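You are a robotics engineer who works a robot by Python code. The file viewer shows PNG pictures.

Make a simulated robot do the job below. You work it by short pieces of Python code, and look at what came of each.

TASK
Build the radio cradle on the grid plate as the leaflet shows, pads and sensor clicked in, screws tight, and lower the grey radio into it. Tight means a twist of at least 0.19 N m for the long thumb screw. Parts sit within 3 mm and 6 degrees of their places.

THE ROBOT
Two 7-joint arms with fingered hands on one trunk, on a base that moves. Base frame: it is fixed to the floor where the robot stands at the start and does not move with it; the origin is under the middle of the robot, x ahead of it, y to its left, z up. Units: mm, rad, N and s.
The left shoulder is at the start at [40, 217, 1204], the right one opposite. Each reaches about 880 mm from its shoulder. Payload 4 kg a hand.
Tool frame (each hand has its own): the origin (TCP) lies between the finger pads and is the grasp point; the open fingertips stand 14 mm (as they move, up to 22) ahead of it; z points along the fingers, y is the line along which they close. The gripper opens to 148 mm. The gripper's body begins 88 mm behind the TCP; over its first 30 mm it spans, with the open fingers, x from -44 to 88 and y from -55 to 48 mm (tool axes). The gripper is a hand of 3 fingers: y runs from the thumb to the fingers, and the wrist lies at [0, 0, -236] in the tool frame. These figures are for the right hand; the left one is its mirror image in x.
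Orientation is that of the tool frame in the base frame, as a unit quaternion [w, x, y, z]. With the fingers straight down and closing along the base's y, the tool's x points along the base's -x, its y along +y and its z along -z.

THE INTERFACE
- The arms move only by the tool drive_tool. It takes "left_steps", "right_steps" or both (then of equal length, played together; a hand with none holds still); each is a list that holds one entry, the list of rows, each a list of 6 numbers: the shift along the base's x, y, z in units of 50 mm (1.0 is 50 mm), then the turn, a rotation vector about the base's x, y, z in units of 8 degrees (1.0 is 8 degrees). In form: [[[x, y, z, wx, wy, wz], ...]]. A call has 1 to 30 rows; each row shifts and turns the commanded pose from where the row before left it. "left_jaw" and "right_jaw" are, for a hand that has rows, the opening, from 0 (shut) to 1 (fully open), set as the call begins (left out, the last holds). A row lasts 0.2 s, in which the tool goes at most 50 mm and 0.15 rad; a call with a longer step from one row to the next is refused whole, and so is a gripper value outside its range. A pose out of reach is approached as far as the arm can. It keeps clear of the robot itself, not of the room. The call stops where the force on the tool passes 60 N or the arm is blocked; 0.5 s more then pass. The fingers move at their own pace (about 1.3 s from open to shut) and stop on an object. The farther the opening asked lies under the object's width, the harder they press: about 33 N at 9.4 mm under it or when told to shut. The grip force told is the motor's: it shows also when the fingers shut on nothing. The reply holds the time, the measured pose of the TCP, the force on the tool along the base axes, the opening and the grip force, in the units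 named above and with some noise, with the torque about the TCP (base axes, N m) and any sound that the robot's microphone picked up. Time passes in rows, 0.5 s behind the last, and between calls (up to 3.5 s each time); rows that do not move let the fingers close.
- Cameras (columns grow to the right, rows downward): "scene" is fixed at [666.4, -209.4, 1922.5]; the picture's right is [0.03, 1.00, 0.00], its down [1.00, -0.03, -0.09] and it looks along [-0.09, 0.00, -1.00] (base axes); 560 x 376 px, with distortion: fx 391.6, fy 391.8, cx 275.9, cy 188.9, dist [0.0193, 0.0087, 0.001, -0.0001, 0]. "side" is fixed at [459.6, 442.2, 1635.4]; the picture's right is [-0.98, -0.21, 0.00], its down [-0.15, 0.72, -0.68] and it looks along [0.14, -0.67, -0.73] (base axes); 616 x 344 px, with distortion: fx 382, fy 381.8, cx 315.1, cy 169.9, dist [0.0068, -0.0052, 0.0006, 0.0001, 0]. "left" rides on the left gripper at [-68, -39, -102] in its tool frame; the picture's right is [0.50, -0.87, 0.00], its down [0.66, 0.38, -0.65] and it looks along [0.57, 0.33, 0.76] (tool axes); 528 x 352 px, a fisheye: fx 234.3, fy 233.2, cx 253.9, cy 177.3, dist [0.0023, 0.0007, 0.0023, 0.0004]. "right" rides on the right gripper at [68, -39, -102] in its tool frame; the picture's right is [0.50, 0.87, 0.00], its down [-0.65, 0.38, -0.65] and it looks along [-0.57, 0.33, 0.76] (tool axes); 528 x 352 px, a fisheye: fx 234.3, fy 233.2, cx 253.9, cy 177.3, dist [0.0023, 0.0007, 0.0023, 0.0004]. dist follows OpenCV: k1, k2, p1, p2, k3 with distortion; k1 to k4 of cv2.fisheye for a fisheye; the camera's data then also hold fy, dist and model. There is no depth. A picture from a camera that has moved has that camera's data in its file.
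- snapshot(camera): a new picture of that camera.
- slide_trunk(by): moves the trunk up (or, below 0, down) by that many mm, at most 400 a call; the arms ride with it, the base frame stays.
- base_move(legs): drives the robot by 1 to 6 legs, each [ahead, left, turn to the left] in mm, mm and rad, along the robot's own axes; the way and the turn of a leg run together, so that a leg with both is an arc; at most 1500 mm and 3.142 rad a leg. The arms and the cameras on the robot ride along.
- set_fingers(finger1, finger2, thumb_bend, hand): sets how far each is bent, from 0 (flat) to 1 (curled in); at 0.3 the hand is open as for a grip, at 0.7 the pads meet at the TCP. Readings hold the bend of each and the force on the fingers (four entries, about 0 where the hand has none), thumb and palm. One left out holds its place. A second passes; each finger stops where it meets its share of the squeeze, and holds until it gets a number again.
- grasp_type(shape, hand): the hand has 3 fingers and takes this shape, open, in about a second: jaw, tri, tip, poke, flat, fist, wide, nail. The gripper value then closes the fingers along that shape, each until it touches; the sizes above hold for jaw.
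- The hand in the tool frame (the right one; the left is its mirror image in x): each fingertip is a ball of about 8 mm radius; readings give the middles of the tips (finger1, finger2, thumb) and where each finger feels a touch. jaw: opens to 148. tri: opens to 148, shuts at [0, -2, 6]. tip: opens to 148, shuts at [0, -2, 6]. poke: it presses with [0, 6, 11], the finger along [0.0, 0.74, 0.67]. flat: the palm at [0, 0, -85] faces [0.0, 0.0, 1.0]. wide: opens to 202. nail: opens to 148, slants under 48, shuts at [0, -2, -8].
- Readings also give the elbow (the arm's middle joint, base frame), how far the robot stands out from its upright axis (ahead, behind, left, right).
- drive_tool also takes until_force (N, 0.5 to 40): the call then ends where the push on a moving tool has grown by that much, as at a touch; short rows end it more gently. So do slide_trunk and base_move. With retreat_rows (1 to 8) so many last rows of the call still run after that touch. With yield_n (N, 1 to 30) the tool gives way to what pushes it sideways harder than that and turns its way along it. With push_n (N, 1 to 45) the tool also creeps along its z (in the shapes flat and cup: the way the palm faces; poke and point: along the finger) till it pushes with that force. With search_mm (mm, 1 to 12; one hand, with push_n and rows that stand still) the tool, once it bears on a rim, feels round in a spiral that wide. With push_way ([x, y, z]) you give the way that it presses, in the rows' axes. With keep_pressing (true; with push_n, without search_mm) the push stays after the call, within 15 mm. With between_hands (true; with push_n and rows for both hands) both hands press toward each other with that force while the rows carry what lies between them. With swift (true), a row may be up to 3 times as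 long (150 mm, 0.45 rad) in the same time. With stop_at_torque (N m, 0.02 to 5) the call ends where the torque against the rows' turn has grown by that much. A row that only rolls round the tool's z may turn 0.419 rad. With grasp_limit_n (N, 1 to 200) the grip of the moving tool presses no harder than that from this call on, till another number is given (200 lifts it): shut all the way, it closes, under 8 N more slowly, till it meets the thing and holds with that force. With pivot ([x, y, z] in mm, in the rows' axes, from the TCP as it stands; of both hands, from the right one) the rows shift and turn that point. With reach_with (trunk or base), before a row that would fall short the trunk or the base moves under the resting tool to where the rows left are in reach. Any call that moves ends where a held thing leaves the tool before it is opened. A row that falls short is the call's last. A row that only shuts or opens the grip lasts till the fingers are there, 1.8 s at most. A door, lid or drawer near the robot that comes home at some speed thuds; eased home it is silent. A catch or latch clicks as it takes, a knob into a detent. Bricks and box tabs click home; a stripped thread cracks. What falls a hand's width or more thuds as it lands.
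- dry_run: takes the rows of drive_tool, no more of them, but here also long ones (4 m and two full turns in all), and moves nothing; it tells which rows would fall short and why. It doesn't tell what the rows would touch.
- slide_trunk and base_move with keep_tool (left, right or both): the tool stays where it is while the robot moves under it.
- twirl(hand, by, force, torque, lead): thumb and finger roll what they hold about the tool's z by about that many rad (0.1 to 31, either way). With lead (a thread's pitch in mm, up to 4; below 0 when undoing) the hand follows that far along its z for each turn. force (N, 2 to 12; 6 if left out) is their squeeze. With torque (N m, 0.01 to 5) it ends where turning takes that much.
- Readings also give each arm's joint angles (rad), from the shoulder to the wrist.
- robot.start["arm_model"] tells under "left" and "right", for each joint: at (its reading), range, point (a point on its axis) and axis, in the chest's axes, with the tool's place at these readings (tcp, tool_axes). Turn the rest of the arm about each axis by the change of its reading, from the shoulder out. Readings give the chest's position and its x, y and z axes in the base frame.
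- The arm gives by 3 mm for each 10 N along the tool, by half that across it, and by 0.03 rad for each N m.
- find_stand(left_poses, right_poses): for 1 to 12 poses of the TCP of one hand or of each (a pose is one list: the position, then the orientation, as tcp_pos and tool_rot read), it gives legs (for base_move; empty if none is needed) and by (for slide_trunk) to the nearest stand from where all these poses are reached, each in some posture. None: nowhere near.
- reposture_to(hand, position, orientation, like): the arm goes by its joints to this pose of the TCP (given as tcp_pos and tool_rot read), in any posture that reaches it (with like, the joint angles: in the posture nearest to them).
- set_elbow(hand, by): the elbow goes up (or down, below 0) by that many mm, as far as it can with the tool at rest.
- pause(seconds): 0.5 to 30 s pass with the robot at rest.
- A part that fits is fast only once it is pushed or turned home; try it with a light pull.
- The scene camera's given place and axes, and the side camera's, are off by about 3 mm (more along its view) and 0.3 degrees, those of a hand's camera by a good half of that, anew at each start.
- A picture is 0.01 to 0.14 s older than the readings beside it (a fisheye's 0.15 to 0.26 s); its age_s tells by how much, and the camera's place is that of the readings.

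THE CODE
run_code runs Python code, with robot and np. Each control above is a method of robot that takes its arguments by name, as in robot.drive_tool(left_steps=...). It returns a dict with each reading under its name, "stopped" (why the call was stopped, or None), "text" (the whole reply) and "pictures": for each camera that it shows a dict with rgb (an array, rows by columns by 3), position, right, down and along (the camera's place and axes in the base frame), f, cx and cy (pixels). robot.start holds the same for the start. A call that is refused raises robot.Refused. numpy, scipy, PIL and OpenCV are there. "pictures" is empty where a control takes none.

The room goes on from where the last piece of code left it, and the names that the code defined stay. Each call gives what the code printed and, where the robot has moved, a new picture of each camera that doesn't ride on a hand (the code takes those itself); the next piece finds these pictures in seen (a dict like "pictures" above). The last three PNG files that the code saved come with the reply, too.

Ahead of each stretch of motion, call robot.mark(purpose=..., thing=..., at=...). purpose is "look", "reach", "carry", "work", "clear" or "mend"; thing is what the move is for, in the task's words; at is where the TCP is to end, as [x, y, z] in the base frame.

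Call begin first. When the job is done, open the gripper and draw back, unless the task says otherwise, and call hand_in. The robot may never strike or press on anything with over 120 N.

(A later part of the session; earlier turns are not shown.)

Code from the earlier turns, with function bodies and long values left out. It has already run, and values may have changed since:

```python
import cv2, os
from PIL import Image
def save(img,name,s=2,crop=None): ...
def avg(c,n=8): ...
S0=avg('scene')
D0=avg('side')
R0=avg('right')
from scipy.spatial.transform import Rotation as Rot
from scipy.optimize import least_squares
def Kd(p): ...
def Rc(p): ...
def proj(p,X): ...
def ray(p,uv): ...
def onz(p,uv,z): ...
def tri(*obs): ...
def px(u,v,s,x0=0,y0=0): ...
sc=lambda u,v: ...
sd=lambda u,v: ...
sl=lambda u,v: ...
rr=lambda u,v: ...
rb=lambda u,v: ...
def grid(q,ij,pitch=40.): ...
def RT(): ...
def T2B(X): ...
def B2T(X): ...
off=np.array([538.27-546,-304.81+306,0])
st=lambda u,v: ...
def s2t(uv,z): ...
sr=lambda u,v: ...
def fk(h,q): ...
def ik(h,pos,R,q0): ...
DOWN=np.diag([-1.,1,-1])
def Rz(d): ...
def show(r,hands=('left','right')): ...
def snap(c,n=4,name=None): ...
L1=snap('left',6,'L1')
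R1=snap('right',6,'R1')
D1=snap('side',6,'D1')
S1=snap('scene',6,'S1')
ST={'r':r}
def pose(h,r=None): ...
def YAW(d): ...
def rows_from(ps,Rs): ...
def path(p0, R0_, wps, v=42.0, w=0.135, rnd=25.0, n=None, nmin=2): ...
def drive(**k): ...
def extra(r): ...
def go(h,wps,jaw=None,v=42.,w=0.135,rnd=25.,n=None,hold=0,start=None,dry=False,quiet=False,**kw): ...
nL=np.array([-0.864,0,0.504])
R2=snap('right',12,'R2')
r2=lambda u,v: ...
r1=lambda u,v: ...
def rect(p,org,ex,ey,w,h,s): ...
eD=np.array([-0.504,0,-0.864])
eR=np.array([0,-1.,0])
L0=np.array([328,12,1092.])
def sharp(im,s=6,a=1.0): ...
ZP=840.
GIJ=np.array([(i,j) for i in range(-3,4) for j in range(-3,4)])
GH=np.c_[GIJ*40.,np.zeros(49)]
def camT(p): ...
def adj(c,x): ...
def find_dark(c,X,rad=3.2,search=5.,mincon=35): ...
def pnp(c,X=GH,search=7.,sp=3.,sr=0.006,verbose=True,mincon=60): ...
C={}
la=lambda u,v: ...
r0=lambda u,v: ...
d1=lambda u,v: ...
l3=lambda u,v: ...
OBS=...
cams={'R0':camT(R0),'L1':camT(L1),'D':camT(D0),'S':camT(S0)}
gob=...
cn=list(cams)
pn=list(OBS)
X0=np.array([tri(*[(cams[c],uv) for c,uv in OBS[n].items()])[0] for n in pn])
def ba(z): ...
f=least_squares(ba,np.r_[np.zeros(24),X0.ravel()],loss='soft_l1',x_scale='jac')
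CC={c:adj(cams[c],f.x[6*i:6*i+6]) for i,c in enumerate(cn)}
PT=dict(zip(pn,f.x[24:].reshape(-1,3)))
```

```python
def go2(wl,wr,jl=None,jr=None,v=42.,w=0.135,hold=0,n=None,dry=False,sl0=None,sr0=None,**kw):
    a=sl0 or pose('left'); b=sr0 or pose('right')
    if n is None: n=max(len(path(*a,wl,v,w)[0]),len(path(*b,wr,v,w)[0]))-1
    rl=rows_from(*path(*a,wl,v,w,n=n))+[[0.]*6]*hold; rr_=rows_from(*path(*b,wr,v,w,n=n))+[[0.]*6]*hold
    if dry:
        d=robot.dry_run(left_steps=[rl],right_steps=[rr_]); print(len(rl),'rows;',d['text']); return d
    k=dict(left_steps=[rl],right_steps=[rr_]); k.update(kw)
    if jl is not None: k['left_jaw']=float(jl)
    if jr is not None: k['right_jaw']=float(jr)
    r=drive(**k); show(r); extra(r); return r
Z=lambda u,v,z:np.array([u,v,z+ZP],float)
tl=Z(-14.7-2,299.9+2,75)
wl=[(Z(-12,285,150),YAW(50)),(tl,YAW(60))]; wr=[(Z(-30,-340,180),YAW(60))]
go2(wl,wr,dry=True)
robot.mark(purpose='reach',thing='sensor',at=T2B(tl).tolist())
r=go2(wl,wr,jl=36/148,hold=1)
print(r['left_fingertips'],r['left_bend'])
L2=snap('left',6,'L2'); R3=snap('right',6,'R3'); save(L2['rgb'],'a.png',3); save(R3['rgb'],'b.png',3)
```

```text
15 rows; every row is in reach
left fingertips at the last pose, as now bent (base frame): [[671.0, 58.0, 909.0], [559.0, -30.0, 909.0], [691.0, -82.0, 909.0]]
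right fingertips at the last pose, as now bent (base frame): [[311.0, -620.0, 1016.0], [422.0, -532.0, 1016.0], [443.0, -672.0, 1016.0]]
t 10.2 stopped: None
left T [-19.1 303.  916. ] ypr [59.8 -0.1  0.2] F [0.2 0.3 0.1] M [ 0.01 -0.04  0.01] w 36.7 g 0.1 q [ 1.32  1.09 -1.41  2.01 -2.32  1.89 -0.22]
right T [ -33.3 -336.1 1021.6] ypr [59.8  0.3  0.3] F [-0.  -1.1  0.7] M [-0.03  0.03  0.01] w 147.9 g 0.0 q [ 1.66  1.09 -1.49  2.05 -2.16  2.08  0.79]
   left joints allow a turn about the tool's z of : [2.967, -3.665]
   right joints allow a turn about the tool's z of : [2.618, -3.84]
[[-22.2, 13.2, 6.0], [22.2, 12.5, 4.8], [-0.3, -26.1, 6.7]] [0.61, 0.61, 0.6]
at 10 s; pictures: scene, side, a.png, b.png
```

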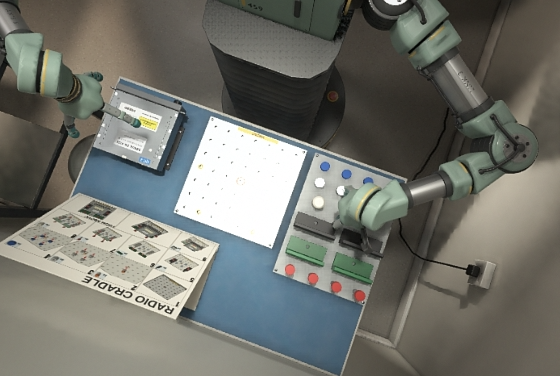

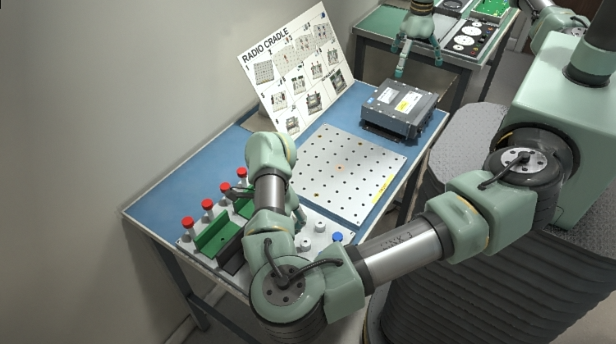

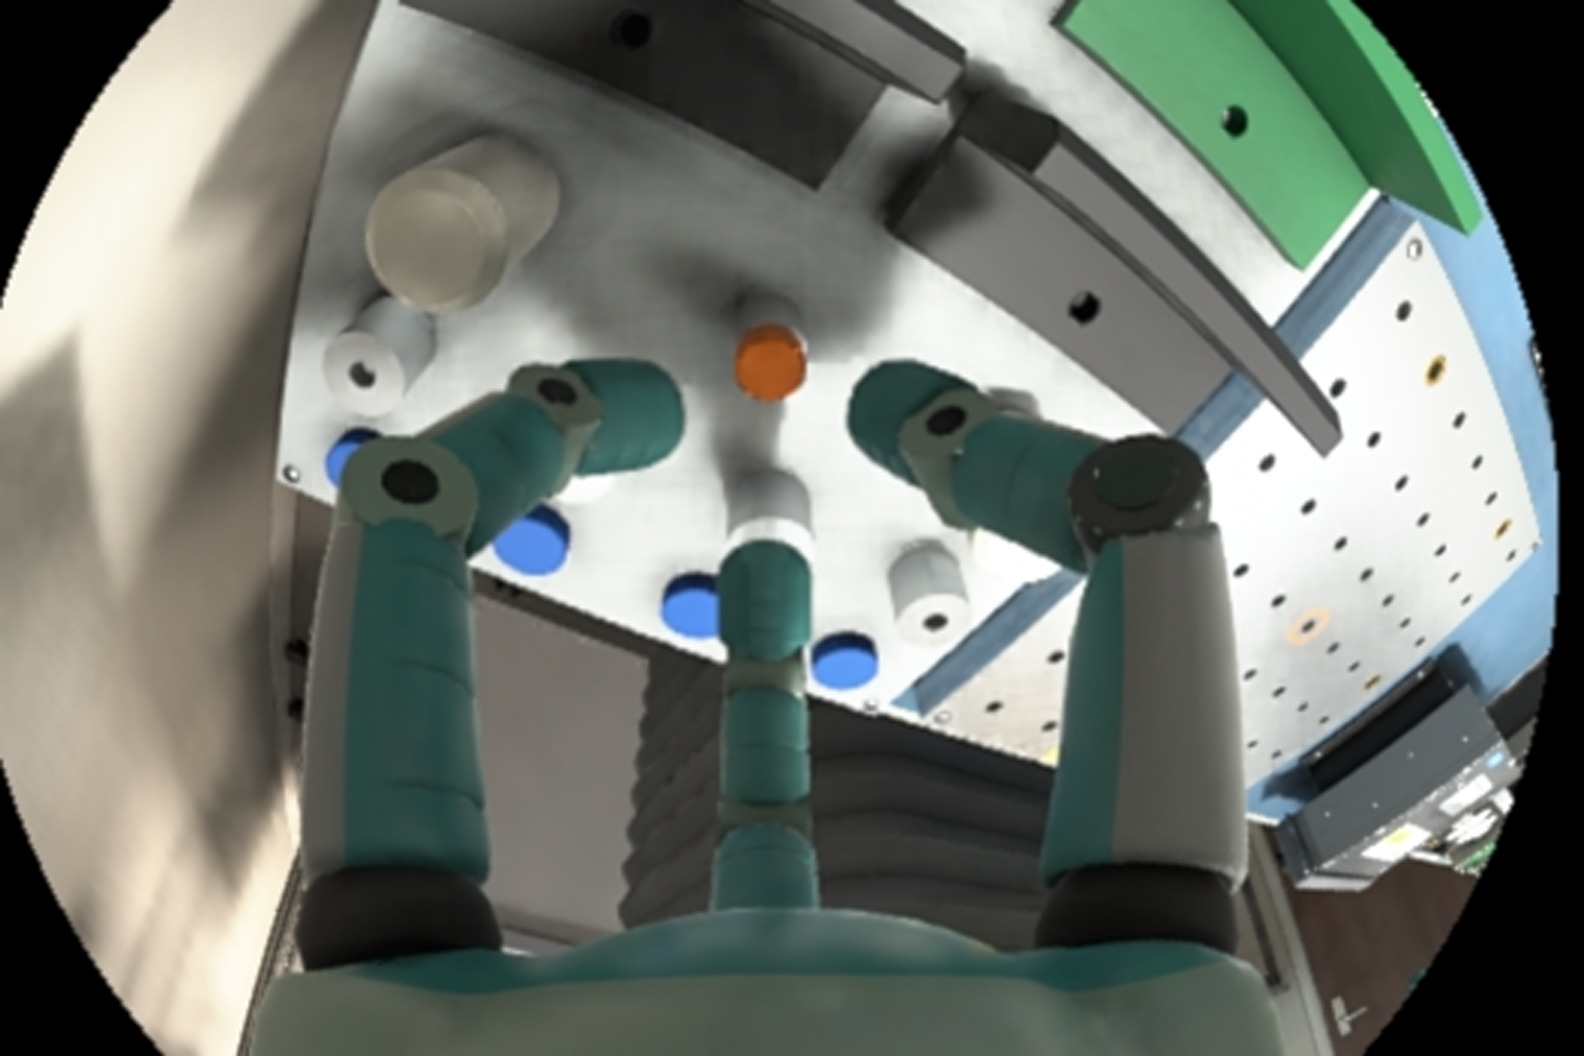

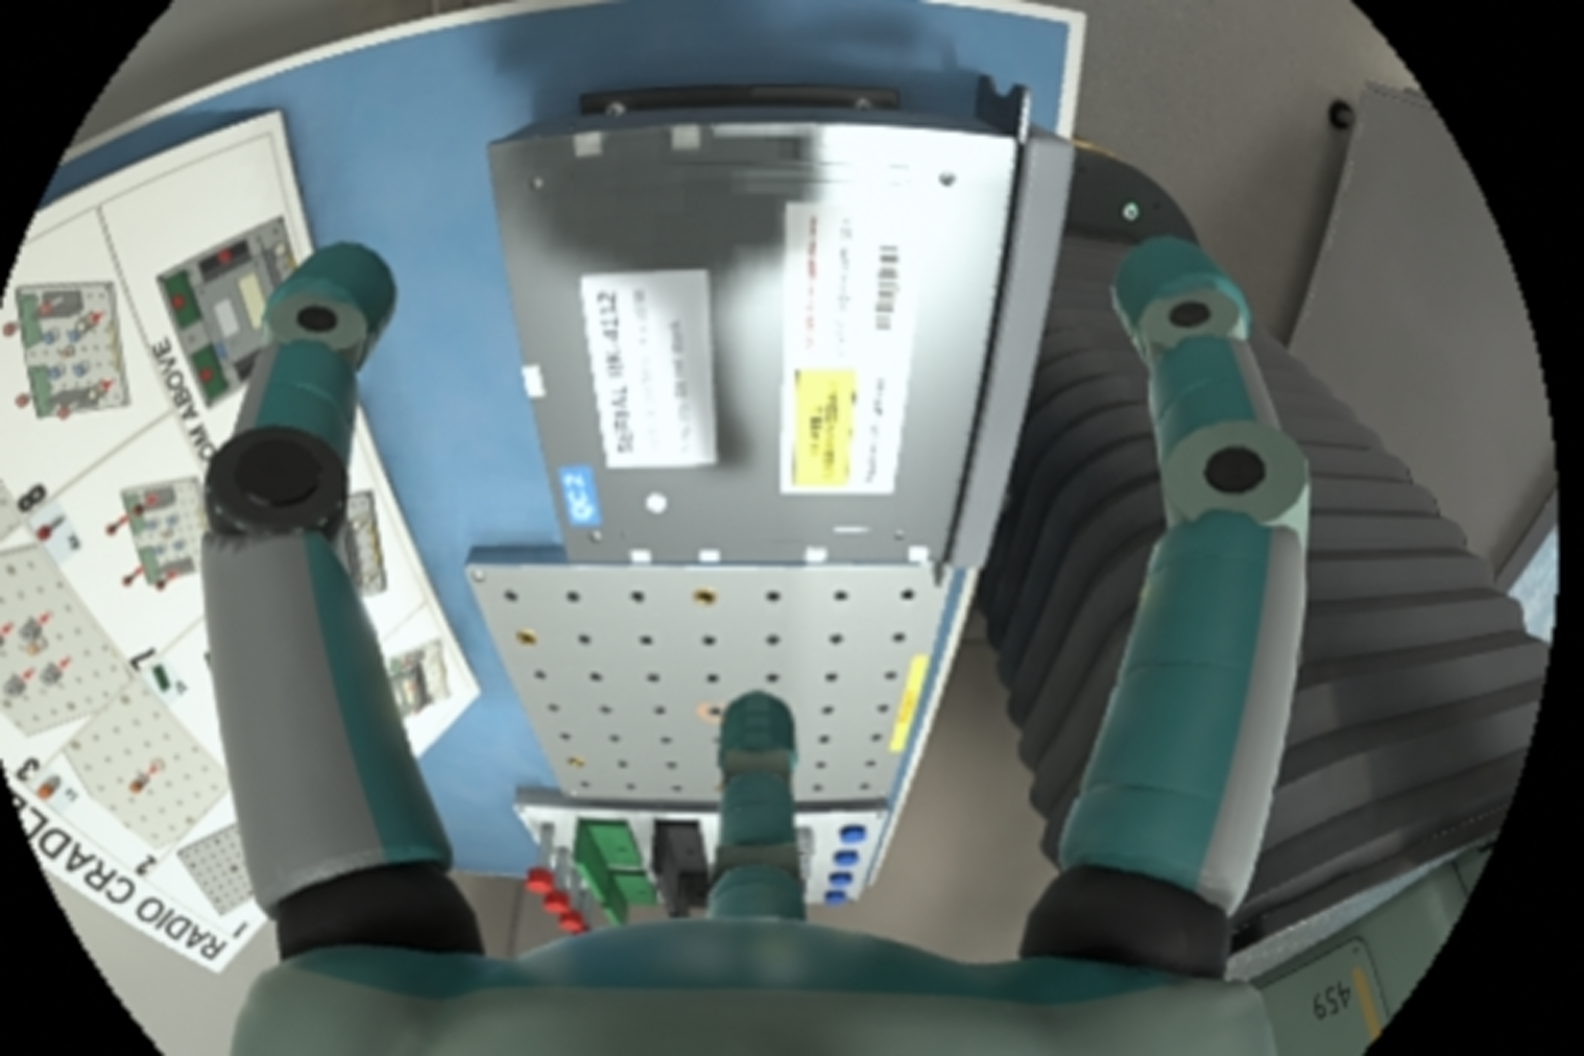

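```python
def toolpose(c,h):
    # tool pose from a camera pose by the nominal mount
    sx=-1 if h=='left' else 1
    A=np.array([[0.5,0.866*sx,0],[-0.6553*sx,0.3783*1,-0.6538],[-0.5662*sx,0.3269,0.7567]])
    if h=='left': A=np.array([[0.5,-0.866,0],[0.6553,0.3783,-0.6538],[0.5662,0.3269,0.7567]])
    u,s,vt=np.linalg.svd(A); A=u@vt
    R=Rc(c).T@A
    return c['position']-R@np.array([67.55*sx,-39,-102.]),R
def ypr(R): return Rot.from_matrix(R@DOWN.T).as_euler('zyx',degrees=True)
for n,p,h in [('L2',L2,'left'),('R3',R3,'right')]:
    c=camT(p); a=toolpose(c,h); print(n,'nominal',a[0],ypr(a[1]),'reading',pose(h)[0]-[0,0,ZP],ypr(pose(h)[1]))
    print('  cam in tool',pose(h)[1].T@(c['position']+[0,0,ZP]-pose(h)[0]))
    C[n]=pnp(c,mincon=40); a=toolpose(C[n],h); print('  pnp',a[0],ypr(a[1]))
obs={'sensor':l3(770,370),'bk0':l3(1085,308),'bk1':l3(632,31),'gr0':l3(1235,121),'sp3':l3(362,375),'sp0':l3(935,622)}
for n,uv in obs.items(): print(n,proj(C['L2'],PT[n])[0]-uv,proj(camT(L2),PT[n])[0]-uv)
idx,uv=C['L2']['obs']; c=camT(L2)
Xa=np.r_[GH[idx],[PT[n] for n in obs]]; ua=np.r_[uv,list(obs.values())]
f=least_squares(lambda x:(proj(adj(c,x),Xa)-ua).ravel()/0.25,np.zeros(6),loss='soft_l1'); print(f.x[:3],np.degrees(f.x[3:]),f.fun[-12:]*.25)
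C['L2']=adj(c,f.x); a=toolpose(C['L2'],'left'); print('  pnp',a[0],ypr(a[1]))
def draw(c,polys,s=6,crop=None,name='a.png',img=None):
    x0,y0,x1,y1=crop or (0,0,c['rgb'].shape[1],c['rgb'].shape[0])
    im=cv2.resize(np.ascontiguousarray((c['rgb'] if img is None else img)[y0:y1,x0:x1]),None,fx=s,fy=s,interpolation=cv2.INTER_CUBIC)
    for X,col in polys:
        uv=(proj(c,X)-[x0,y0]+.5)*s-.5
        cv2.polylines(im,[(uv*16).round().astype(np.int32)],False,col,1,cv2.LINE_AA,4)
    Image.fromarray(im).save(name)
def circ(cn_,r,R=np.eye(3)):
    t=np.linspace(0,2*np.pi,49); return np.array(cn_,float)+np.c_[r*np.cos(t),r*np.sin(t),0*t]@R.T
def ball(c,X,r):
    d=X-c['position']; d/=np.linalg.norm(d); e=np.cross(d,[1,0.3,0]); e/=np.linalg.norm(e); return circ(X,r,np.c_[e,np.cross(d,e),d])
RED=(255,0,0); GRN=(0,255,0); YEL=(255,255,0); MAG=(255,0,255)
pl=[(ball(C['L2'],a[0]+a[1]@np.array(t),8),YEL) for t in ST['r']['left_fingertips']]
for n,rad in [('sensor',8),('sp0',13),('sp3',13),('pad0',13),('pad1',13),('pad2',13),('post1',15)]:
    pl+=[(circ(PT[n],rad),RED),(circ([PT[n][0],PT[n][1],3],rad),GRN)]
draw(C['L2'],pl,7,(100,30,340,240))
```

```text
L2 nominal [-20.04 302.39  75.11] [59.84 -0.18  0.26] reading [-19.06 302.96  76.  ] [59.77 -0.1   0.24]
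  cam in tool [ -66.49  -38.25 -101.23]
n 35 rms 0.07 dpos [ 2.8  -1.84  0.47] drot deg [-0.03  0.01  0.11]
  pnp [-17.19 300.37  75.6 ] [59.96 -0.17  0.24]
R3 nominal [ -33.34 -337.28  180.86] [59.88  0.33  0.48] reading [ -33.33 -336.07  181.6 ] [59.77  0.3   0.35]
  cam in tool [  68.72  -39.9  -101.08]
n 34 rms 0.08 dpos [ 0.49 -3.04  0.98] drot deg [ 0.07  0.15 -0.03]
  pnp [ -33.08 -340.19  181.94] [59.85  0.48  0.56]
sensor [ 0.02 -1.46] [ 4.57 -2.96]
bk0 [-0.73 -1.06] [ 3.36 -2.26]
bk1 [-1.5  -0.93] [ 2.84 -3.23]
gr0 [-1.04 -0.52] [ 2.69 -1.51]
sp3 [-0.29 -0.81] [ 2.25 -2.19]
sp0 [-0.17 -0.98] [ 3.49 -1.71]
[ 3.25 -1.21  0.17] [-0.1   0.04  0.06] [ 0.37 -0.65 -0.52 -0.47 -1.32 -0.17 -0.84  0.06 -0.    0.05  0.08 -0.62]
  pnp [-16.82 300.93  75.39] [59.9  -0.14  0.16]
at 10 s; pictures: a.png
```

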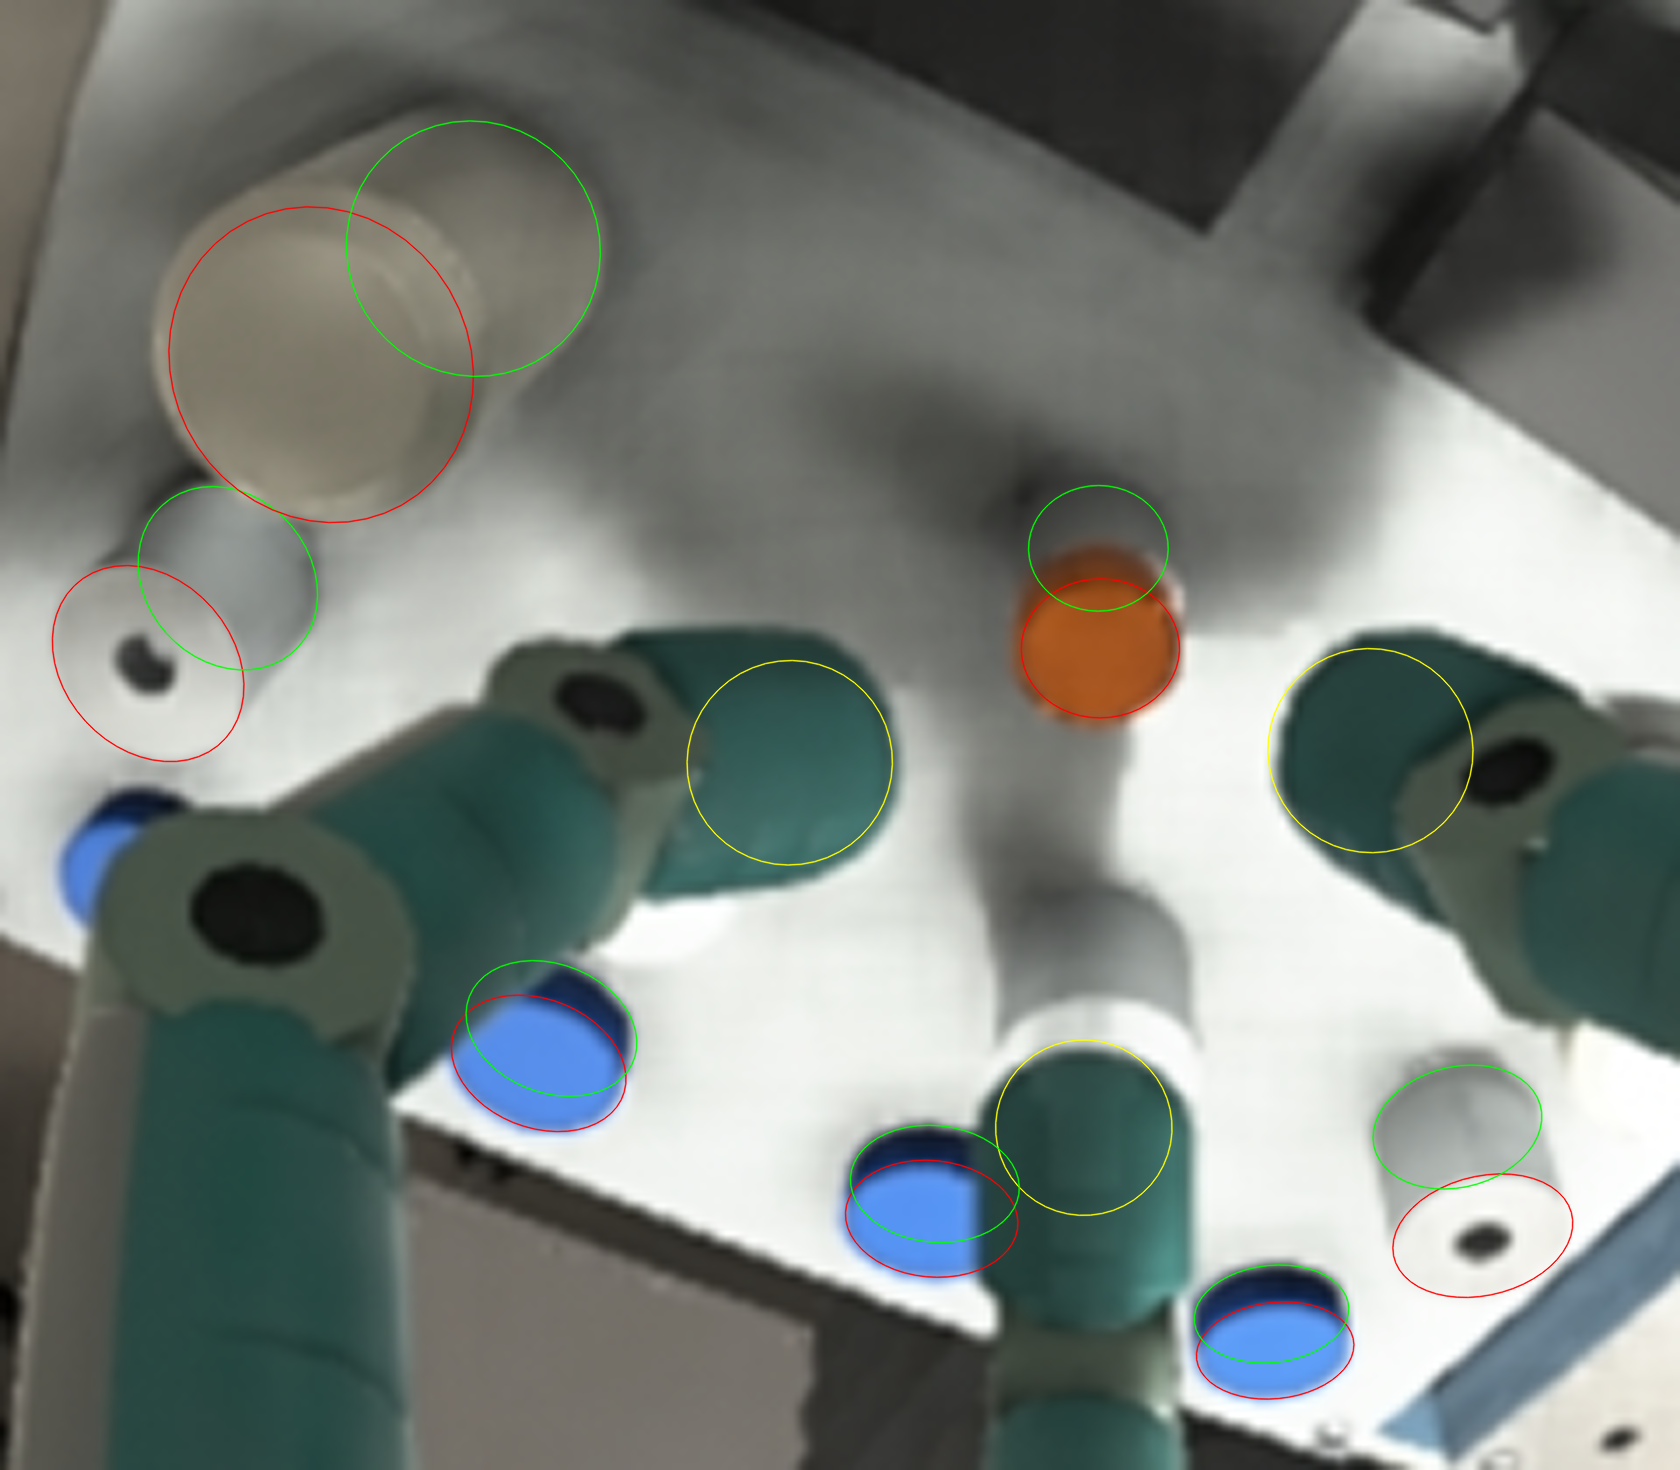

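```python
l7=lambda u,v:px(u,v,7,100,30)
for n,uv in {'sensor':l7(1098,655),'bk0':l3(1085,308),'bk1':l3(632,31),'gr0':l3(1235,121),'sp3':l7(148,661),'sp0':l7(1482,1241),'pad0':l7(1276,1353)}.items(): OBS[n]['L2']=uv
cams['L2']=camT(L2); gob['L2']=[pnp(camT(L2),mincon=40)['obs']]
def run_ba():
    global CC,PT
    cn=list(cams); pn=list(OBS); m=6*len(cn)
    X0=np.array([PT[n] if n in PT else tri(*[(cams[c],uv) for c,uv in OBS[n].items()])[0] for n in pn])
    def ba(z):
        out=[]; cc={c:adj(cams[c],z[6*i:6*i+6]) for i,c in enumerate(cn)}; X=z[m:].reshape(-1,3)
        for i,c in enumerate(cn):
            for idx,uv in gob.get(c,[]): out.append((proj(cc[c],GH[idx])-uv).ravel()/(0.4 if c in('S','L1') else 0.15))
            out.append(z[6*i:6*i+3]/4); out.append(z[6*i+3:6*i+6]/0.005)
        for k,n in enumerate(pn):
            for c,uv in OBS[n].items(): out.append((proj(cc[c],X[k])[0]-uv)/0.25)
        return np.concatenate(out)
    f=least_squares(ba,np.r_[np.zeros(m),X0.ravel()],loss='soft_l1',x_scale='jac')
    CC={c:adj(cams[c],f.x[6*i:6*i+6]) for i,c in enumerate(cn)}
    for i,c in enumerate(cn): print(c,f.x[6*i:6*i+3],np.degrees(f.x[6*i+3:6*i+6]))
    PT=dict(zip(pn,f.x[m:].reshape(-1,3)))
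    for n in pn: print(n,PT[n].round(1),[np.linalg.norm(proj(CC[c],PT[n])[0]-uv).round(2).item() for c,uv in OBS[n].items()])
run_ba()
cur=toolpose(CC['L2'],'left'); print(cur[0],ypr(cur[1]))
tg=np.array([PT['sensor'][0],PT['sensor'][1],25.])
robot.mark(purpose='reach',thing='sensor',at=T2B(tg+[-2.5,2,ZP]).tolist())
r=go('left',[(tg+[0,0,22],YAW(60)),(tg,YAW(60))],start=cur,v=22,rnd=8,hold=1)
def look(h='left',n=4,name=None,crop=None,s=3,pl=None,X=GH,out='a.png',mincon=40,search=7.):
    p=snap(h,n,name); c=camT(p); nom=toolpose(c,h)
    try:
        c2=pnp(c,X,mincon=mincon,search=search); a=toolpose(c2,h); print('nominal',nom[0],ypr(nom[1]),'pnp',a[0],ypr(a[1]))
    except Exception as e: print('no pnp',e,'nominal',nom[0],ypr(nom[1])); c2=c; a=nom
    if name: C[name]=c2
    if out: draw(c2,pl(c2,a) if pl else [],s,crop,out)
    return c2,a
c,cur=look(name='L3',pl=lambda c,a:[(circ(PT['sensor'],8),RED)])
```

```text
n 35 rms 0.07 dpos [ 2.8  -1.84  0.47] drot deg [-0.03  0.01  0.11]
R0 [-1.41 -2.23  0.3 ] [0.36 0.06 0.04]
L1 [ 2.65 -3.05 -0.15] [-0.06 -0.02  0.22]
D [-0.09 -2.59 -5.39] [-0.04  0.02 -0.06]
S [ 7.48  0.12 -5.19] [ 0.13 -0.02  0.09]
L2 [ 2.74 -1.72  0.54] [-0.02  0.    0.12]
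sensor [-15.3 299.5  29.6] [0.36, 0.33, 0.05, 0.23, 0.2]
sp0 [-67.8 206.1  25.9] [0.22, 0.11, 0.1, 0.06, 0.15]
sp1 [-67.9 269.   25.9] [0.05, 0.04, 0.05, 0.01]
sp2 [-67.9 332.   25.6] [0.08, 0.07, 0.14, 0.08]
sp3 [-67.7 394.9  25.7] [0.17, 0.08, 0.19, 0.09, 0.11]
pad0 [-117.5  205.8   11.3] [0.22, 0.25, 0.1, 0.29, 0.07]
pad1 [-117.4  268.7   10.6] [0.08, 0.16, 0.18, 0.26]
pad2 [-117.3  331.6   11. ] [0.17, 0.35, 0.19, 0.2]
pad3 [-117.8  394.4   11.1] [0.18, 0.3, 0.09, 0.24]
post0 [-15.  219.   45.9] [0.18, 0.26, 0.13, 0.07]
post1 [-14.9 378.6  45.9] [0.48, 0.46, 0.28]
bk0 [ 38.1 233.8  11.9] [0.19, 0.12, 0.19, 0.19, 0.09]
bk1 [ 37.9 365.4  12.2] [0.23, 0.07, 0.34, 0.51, 0.2]
gr0 [105.8 234.1  12.4] [0.4, 0.26, 0.22, 0.11]
gr1 [105.2 365.4  11.5] [0.3, 0.23, 0.17]
sc0 [174.  206.   66.9] [0.28, 0.19, 0.29]
sc1 [174.  268.8  67. ] [0.09, 0.09, 0.03, 0.06]
sc2 [174.1 331.4  66.7] [0.17, 0.06, 0.06, 0.18]
sc3 [173.9 394.2  66.7] [0.17, 0.51, 0.18, 0.08]
[-17.22 300.49  75.67] [59.96 -0.18  0.24]
t 11.7 stopped: None
left T [-15.9 301.8 866.6] ypr [59.8  0.3  0. ] F [-0.9  0.4  0.1] M [ 0.01  0.   -0.02] w 36.7 g 0.1 q [ 1.21  1.06 -1.42  1.95 -2.35  1.78 -0.18]
   left joints allow a turn about the tool's z of : [2.967, -3.491]
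n 25 rms 0.09 dpos [ 2.32 -2.8   1.04] drot deg [0.08 0.03 0.09]
nominal [-17.02 302.22  25.75] [59.88  0.29  0.  ] pnp [-14.7  299.46  26.77] [59.96  0.33  0.08]
at 12 s; pictures: scene, side, a.png
```

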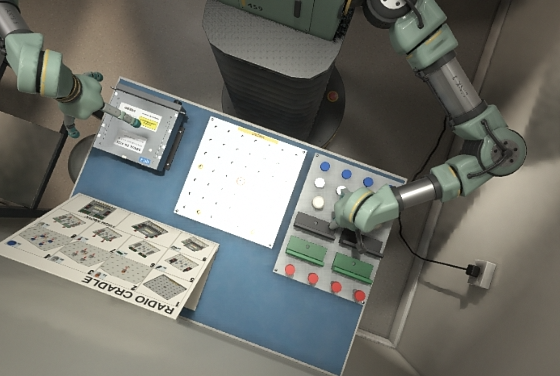

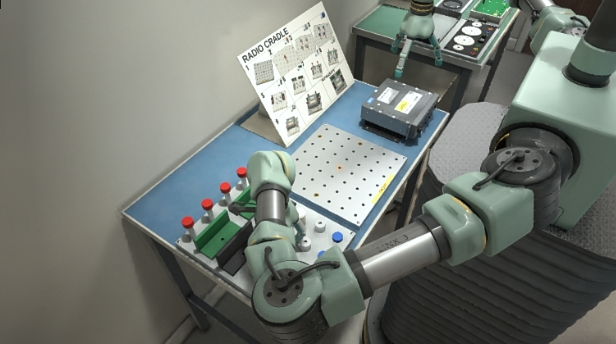

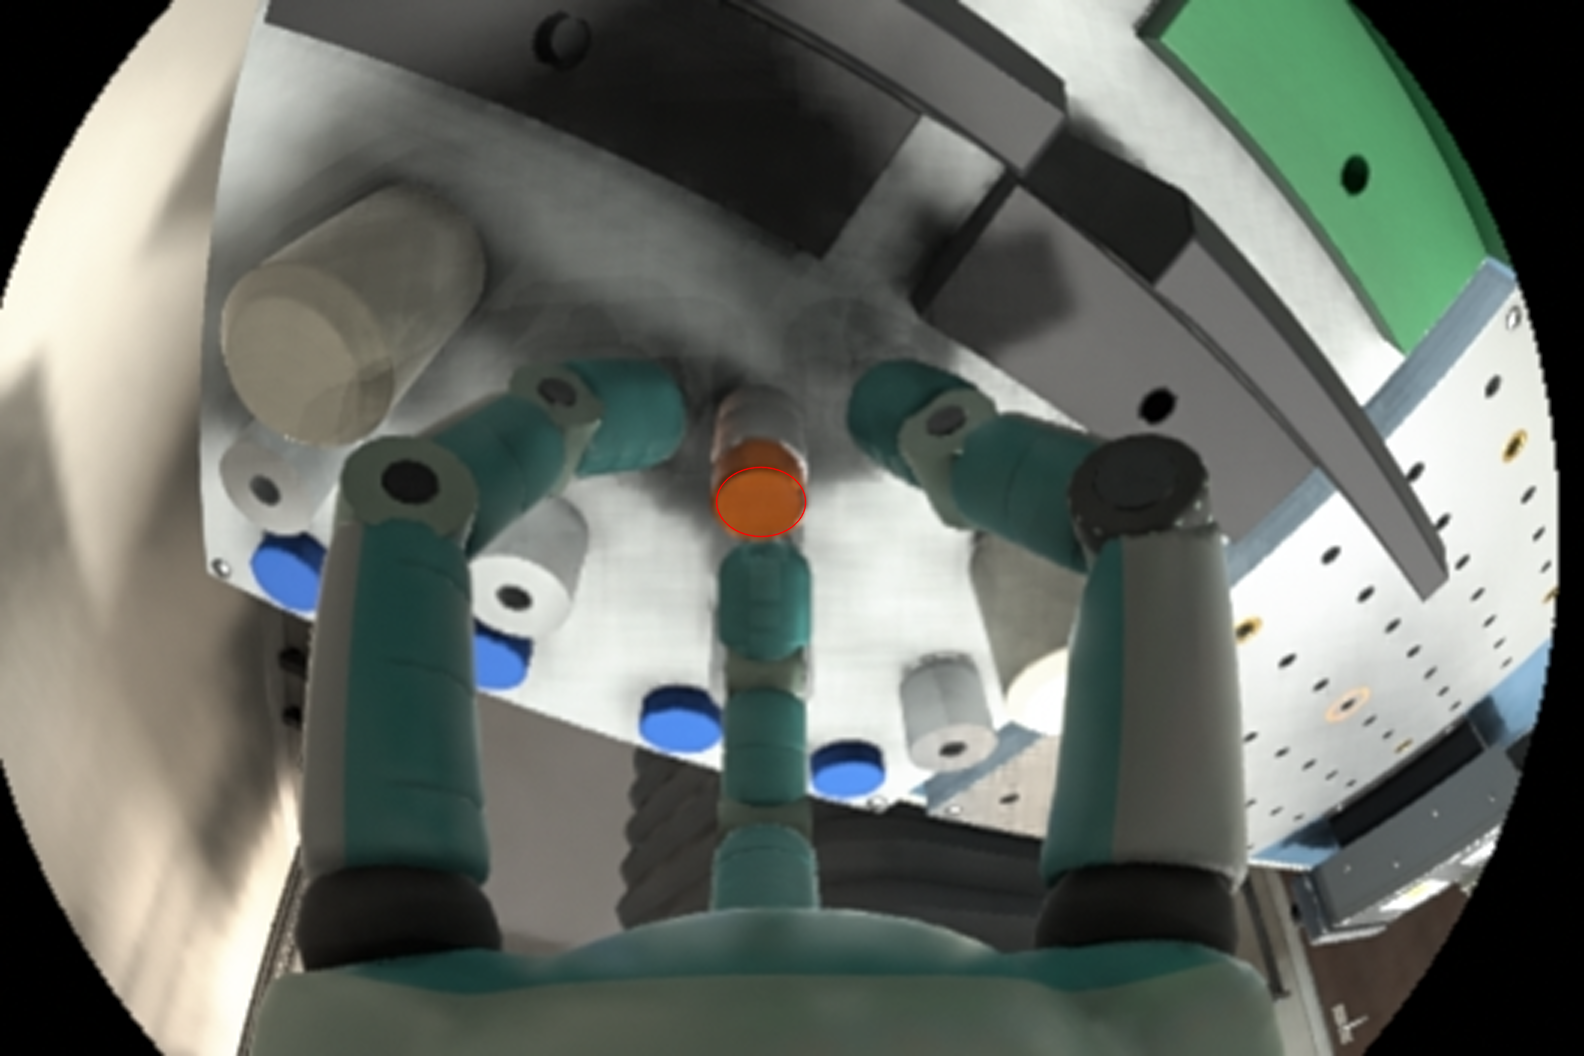

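```python
def rel(h,d,n=1,jaw=None,hold=0,rot=None,quiet=False,**kw):
    row=[float(x) for x in np.r_[RT()@np.array(d,float)/50/n,(RT()@np.array(rot,float)/8/n) if rot is not None else np.zeros(3)]]
    k={h+'_steps':[[row]*n+[[0.]*6]*hold]}; k.update(kw)
    if jaw is not None: k[h+'_jaw']=float(jaw)
    r=drive(**k)
    if not quiet: show(r,(h,)); extra(r)
    return r
def fing(h='left'):
    r=ST['r']; print('  tips',r[h+'_fingertips'],'ff',r[h+'_finger forces'])
r=rel('left',[-0.5,0,-5])
r=rel('left',[0,0,0],jaw=0); fing(); print(r['text'])
c,cur=look(name='L4',s=7,crop=(170,80,340,230),pl=lambda c,a:[(circ(PT['sensor'],8),RED)])
```

```text
t 12.6 stopped: None
left T [-17.4 301.6 860.7] ypr [59.9  0.3  0. ] F [0.4 0.5 2.1] M [-0.03  0.07  0.03] w 36.2 g 0.0 q [ 1.2   1.06 -1.43  1.95 -2.35  1.77 -0.18]
   left_touch : [None, [41.6, 25.8, -4.5], None]
   left joints allow a turn about the tool's z of : [2.967, -3.491]
t 14.0 stopped: None
left T [-18.2 301.1 860.5] ypr [59.8  0.3  0. ] F [-0.5 -0.4 -0.6] M [-0.02 -0.02  0.01] w 12.8 g 23.2 q [ 1.2   1.06 -1.43  1.95 -2.35  1.77 -0.18]
   left_mean force : [0.6, -0.4, 0.15]
   left_touch : [[-9.0, 5.7, 5.0], [5.2, 4.1, 5.6], [-0.8, -8.7, 5.5]]
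   right_mean force : [0.22, 0.17, -0.01]
   left joints allow a turn about the tool's z of : [2.967, -3.491]
  tips [[-13.1, 8.7, 4.9], [9.8, 5.9, 4.8], [0.1, -14.4, 6.3]] ff [19.2, 17.4, 0.0, 0.0, 20.0, 0.0]
clock: 14.0
left_tcp_pos: [639.9, -19.3, 860.5]
left_tool_rot: [-0.002, -0.327, 0.945, 0.002]
left_force: [-0.6, -0.2, -0.6]
left_mean force: [0.6, -0.4, 0.15]
left_torque: [-0.03, -0.01, 0.01]
left_width: 12.8
left_gripper_force: 23.2
left_shape: jaw
left_bend: [0.66, 0.68, 0.66]
left_finger forces: [19.2, 17.4, 0.0, 0.0, 20.0, 0.0]
left_fingertips: [[-13.1, 8.7, 4.9], [9.8, 5.9, 4.8], [0.1, -14.4, 6.3]]
left_touch: [[-9.0, 5.7, 5.0], [5.2, 4.1, 5.6], [-0.8, -8.7, 5.5]]
left_joint angles: [1.197, 1.063, -1.426, 1.953, -2.354, 1.77, -0.18]
left_elbow: [528.3, 236.0, 1137.2]
right_tcp_pos: [391.2, -606.2, 1021.5]
right_tool_rot: [0.0, -0.327, 0.945, 0.004]
right_force: [0.2, -0.6, -1.0]
right_mean force: [0.22, 0.17, -0.01]
right_torque: [-0.03, 0.01, -0.01]
right_width: 147.9
right_gripper_force: 0.1
right_shape: jaw
right_bend: [0.3, 0.3, 0.3]
right_finger forces: [0.0, 0.1, 0.0, 0.0, 0.0, 0.0]
right_fingertips: [[70.4, 42.1, 5.4], [-70.6, 41.4, 6.2], [0.3, -81.7, 6.3]]
right_joint angles: [1.658, 1.086, -1.492, 2.049, -2.162, 2.077, 0.789]
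right_elbow: [141.6, -735.7, 1223.1]
left joints allow a turn about the tool's z of: [2.967, -3.491]
trunk travel left (down, up): [-375.0, 131.0]
robot x, y, heading: [120.9, -157.9, -0.384]
stands out: [527.0, 276.0, 592.0, 594.0]
chest position: [123.5, -162.5, 1204.4]
chest axes: [[0.9277, -0.3733, -0.0039], [0.3733, 0.9277, 0.0], [0.0036, -0.0015, 1.0]]
n 24 rms 0.1 dpos [ 1.44 -2.1   1.1 ] drot deg [0.15 0.01 0.16]
nominal [-17.89 301.72  20.13] [59.79  0.3  -0.1 ] pnp [-16.37 299.69  21.14] [59.96  0.32  0.05]
at 14 s; pictures: scene, side, a.png
```

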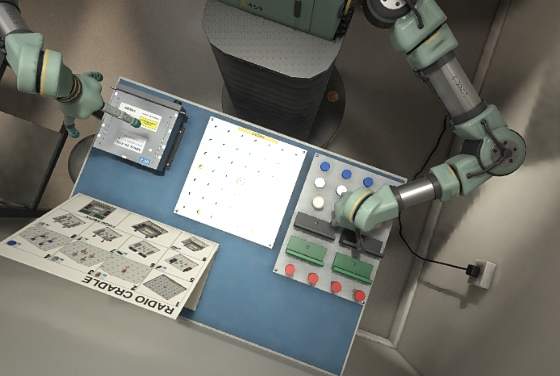

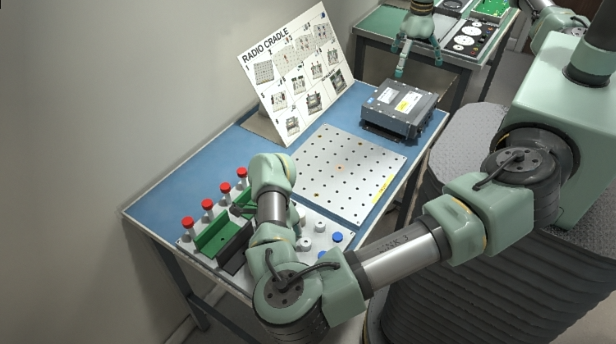

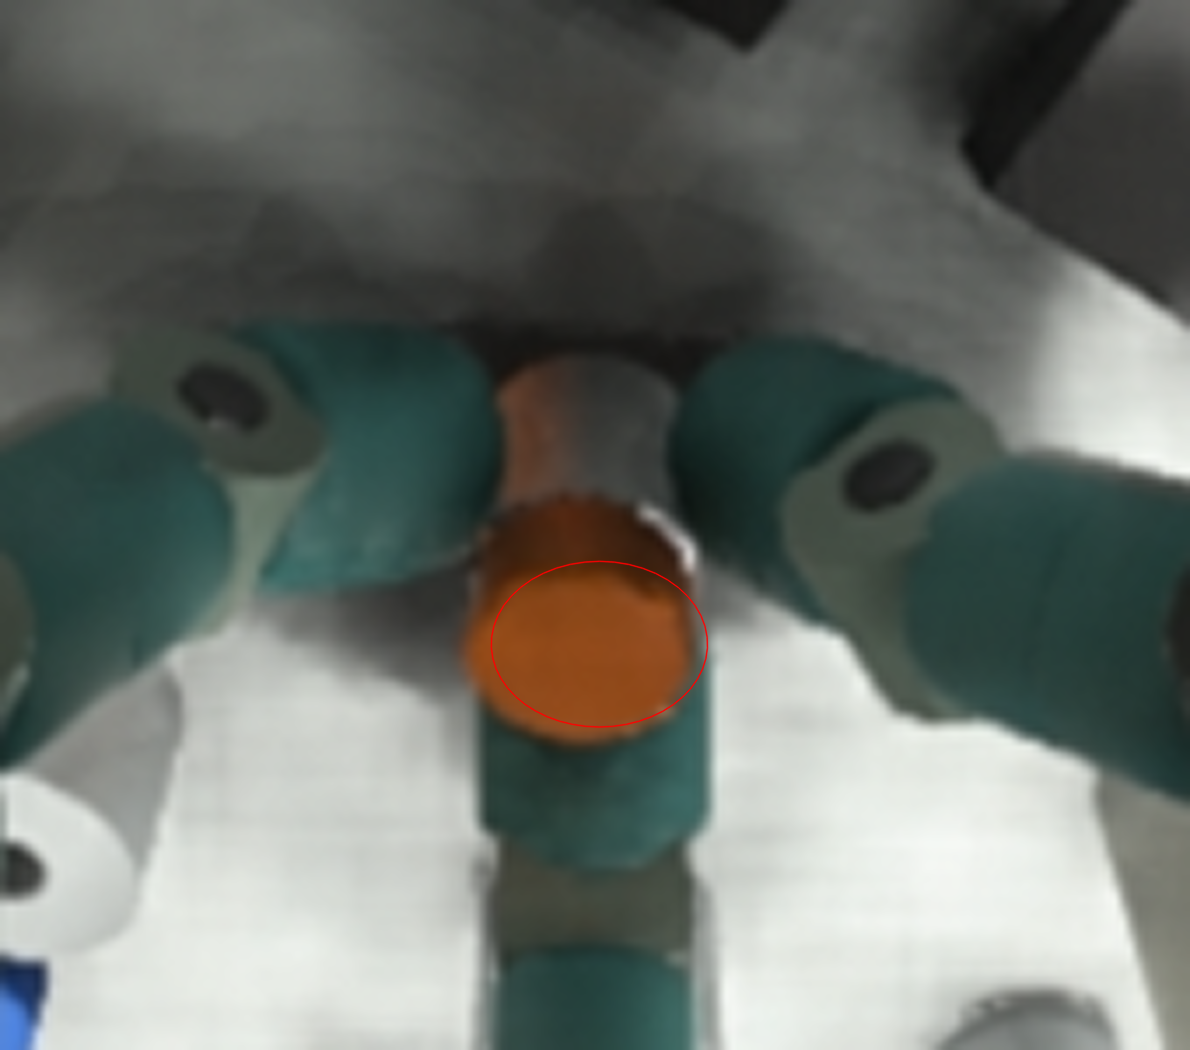

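```python
tg=np.array([0.,0,42.])
robot.mark(purpose='carry',thing='sensor',at=T2B([-2,2,ZP+18]).tolist())
p0=cur[0]
r=rel('left',[0,0,16],n=2,quiet=True) if False else None
r=go('left',[(p0+[0,0,72],YAW(60)),([-12,170,95],None),([0,10,75],None),(tg,None)],start=cur,v=38,rnd=22,hold=1); fing()
c,cur=look(name='L5',s=3)
draw(c,[(circ([0,0,0],3.2),GRN)],8,(180,80,330,220),'b.png')
R4=snap('right',4); save(R4['rgb'],'c.png',8,(170,190,330,290))
```

```text
t 18.1 stopped: None
left T [ -1.1   2.3 880. ] ypr [59.8  0.  -0.3] F [-0.  -0.2 -0.1] M [-0.03 -0.01 -0.01] w 12.2 g 22.7 q [ 1.27  0.31 -1.45  1.79 -2.52  2.02  0.25]
   left_touch : [[-10.1, 4.9, 5.1], [5.0, 3.0, 5.1], [-0.9, -9.0, 5.8]]
   left joints allow a turn about the tool's z of : [3.665, -2.967]
  tips [[-14.7, 8.2, 5.9], [9.4, 5.9, 5.3], [0.1, -14.4, 6.3]] ff [22.8, 18.2, 0.0, 0.0, 24.0, 0.0]
n 20 rms 0.14 dpos [ 2.5  -2.76  0.31] drot deg [0.01 0.05 0.13]
nominal [-1.68  2.48 39.56] [59.88  0.02 -0.34] pnp [ 0.83 -0.41 39.91] [60.01  0.07 -0.33]
at 18 s; pictures: scene, side, a.png, b.png, c.png
```

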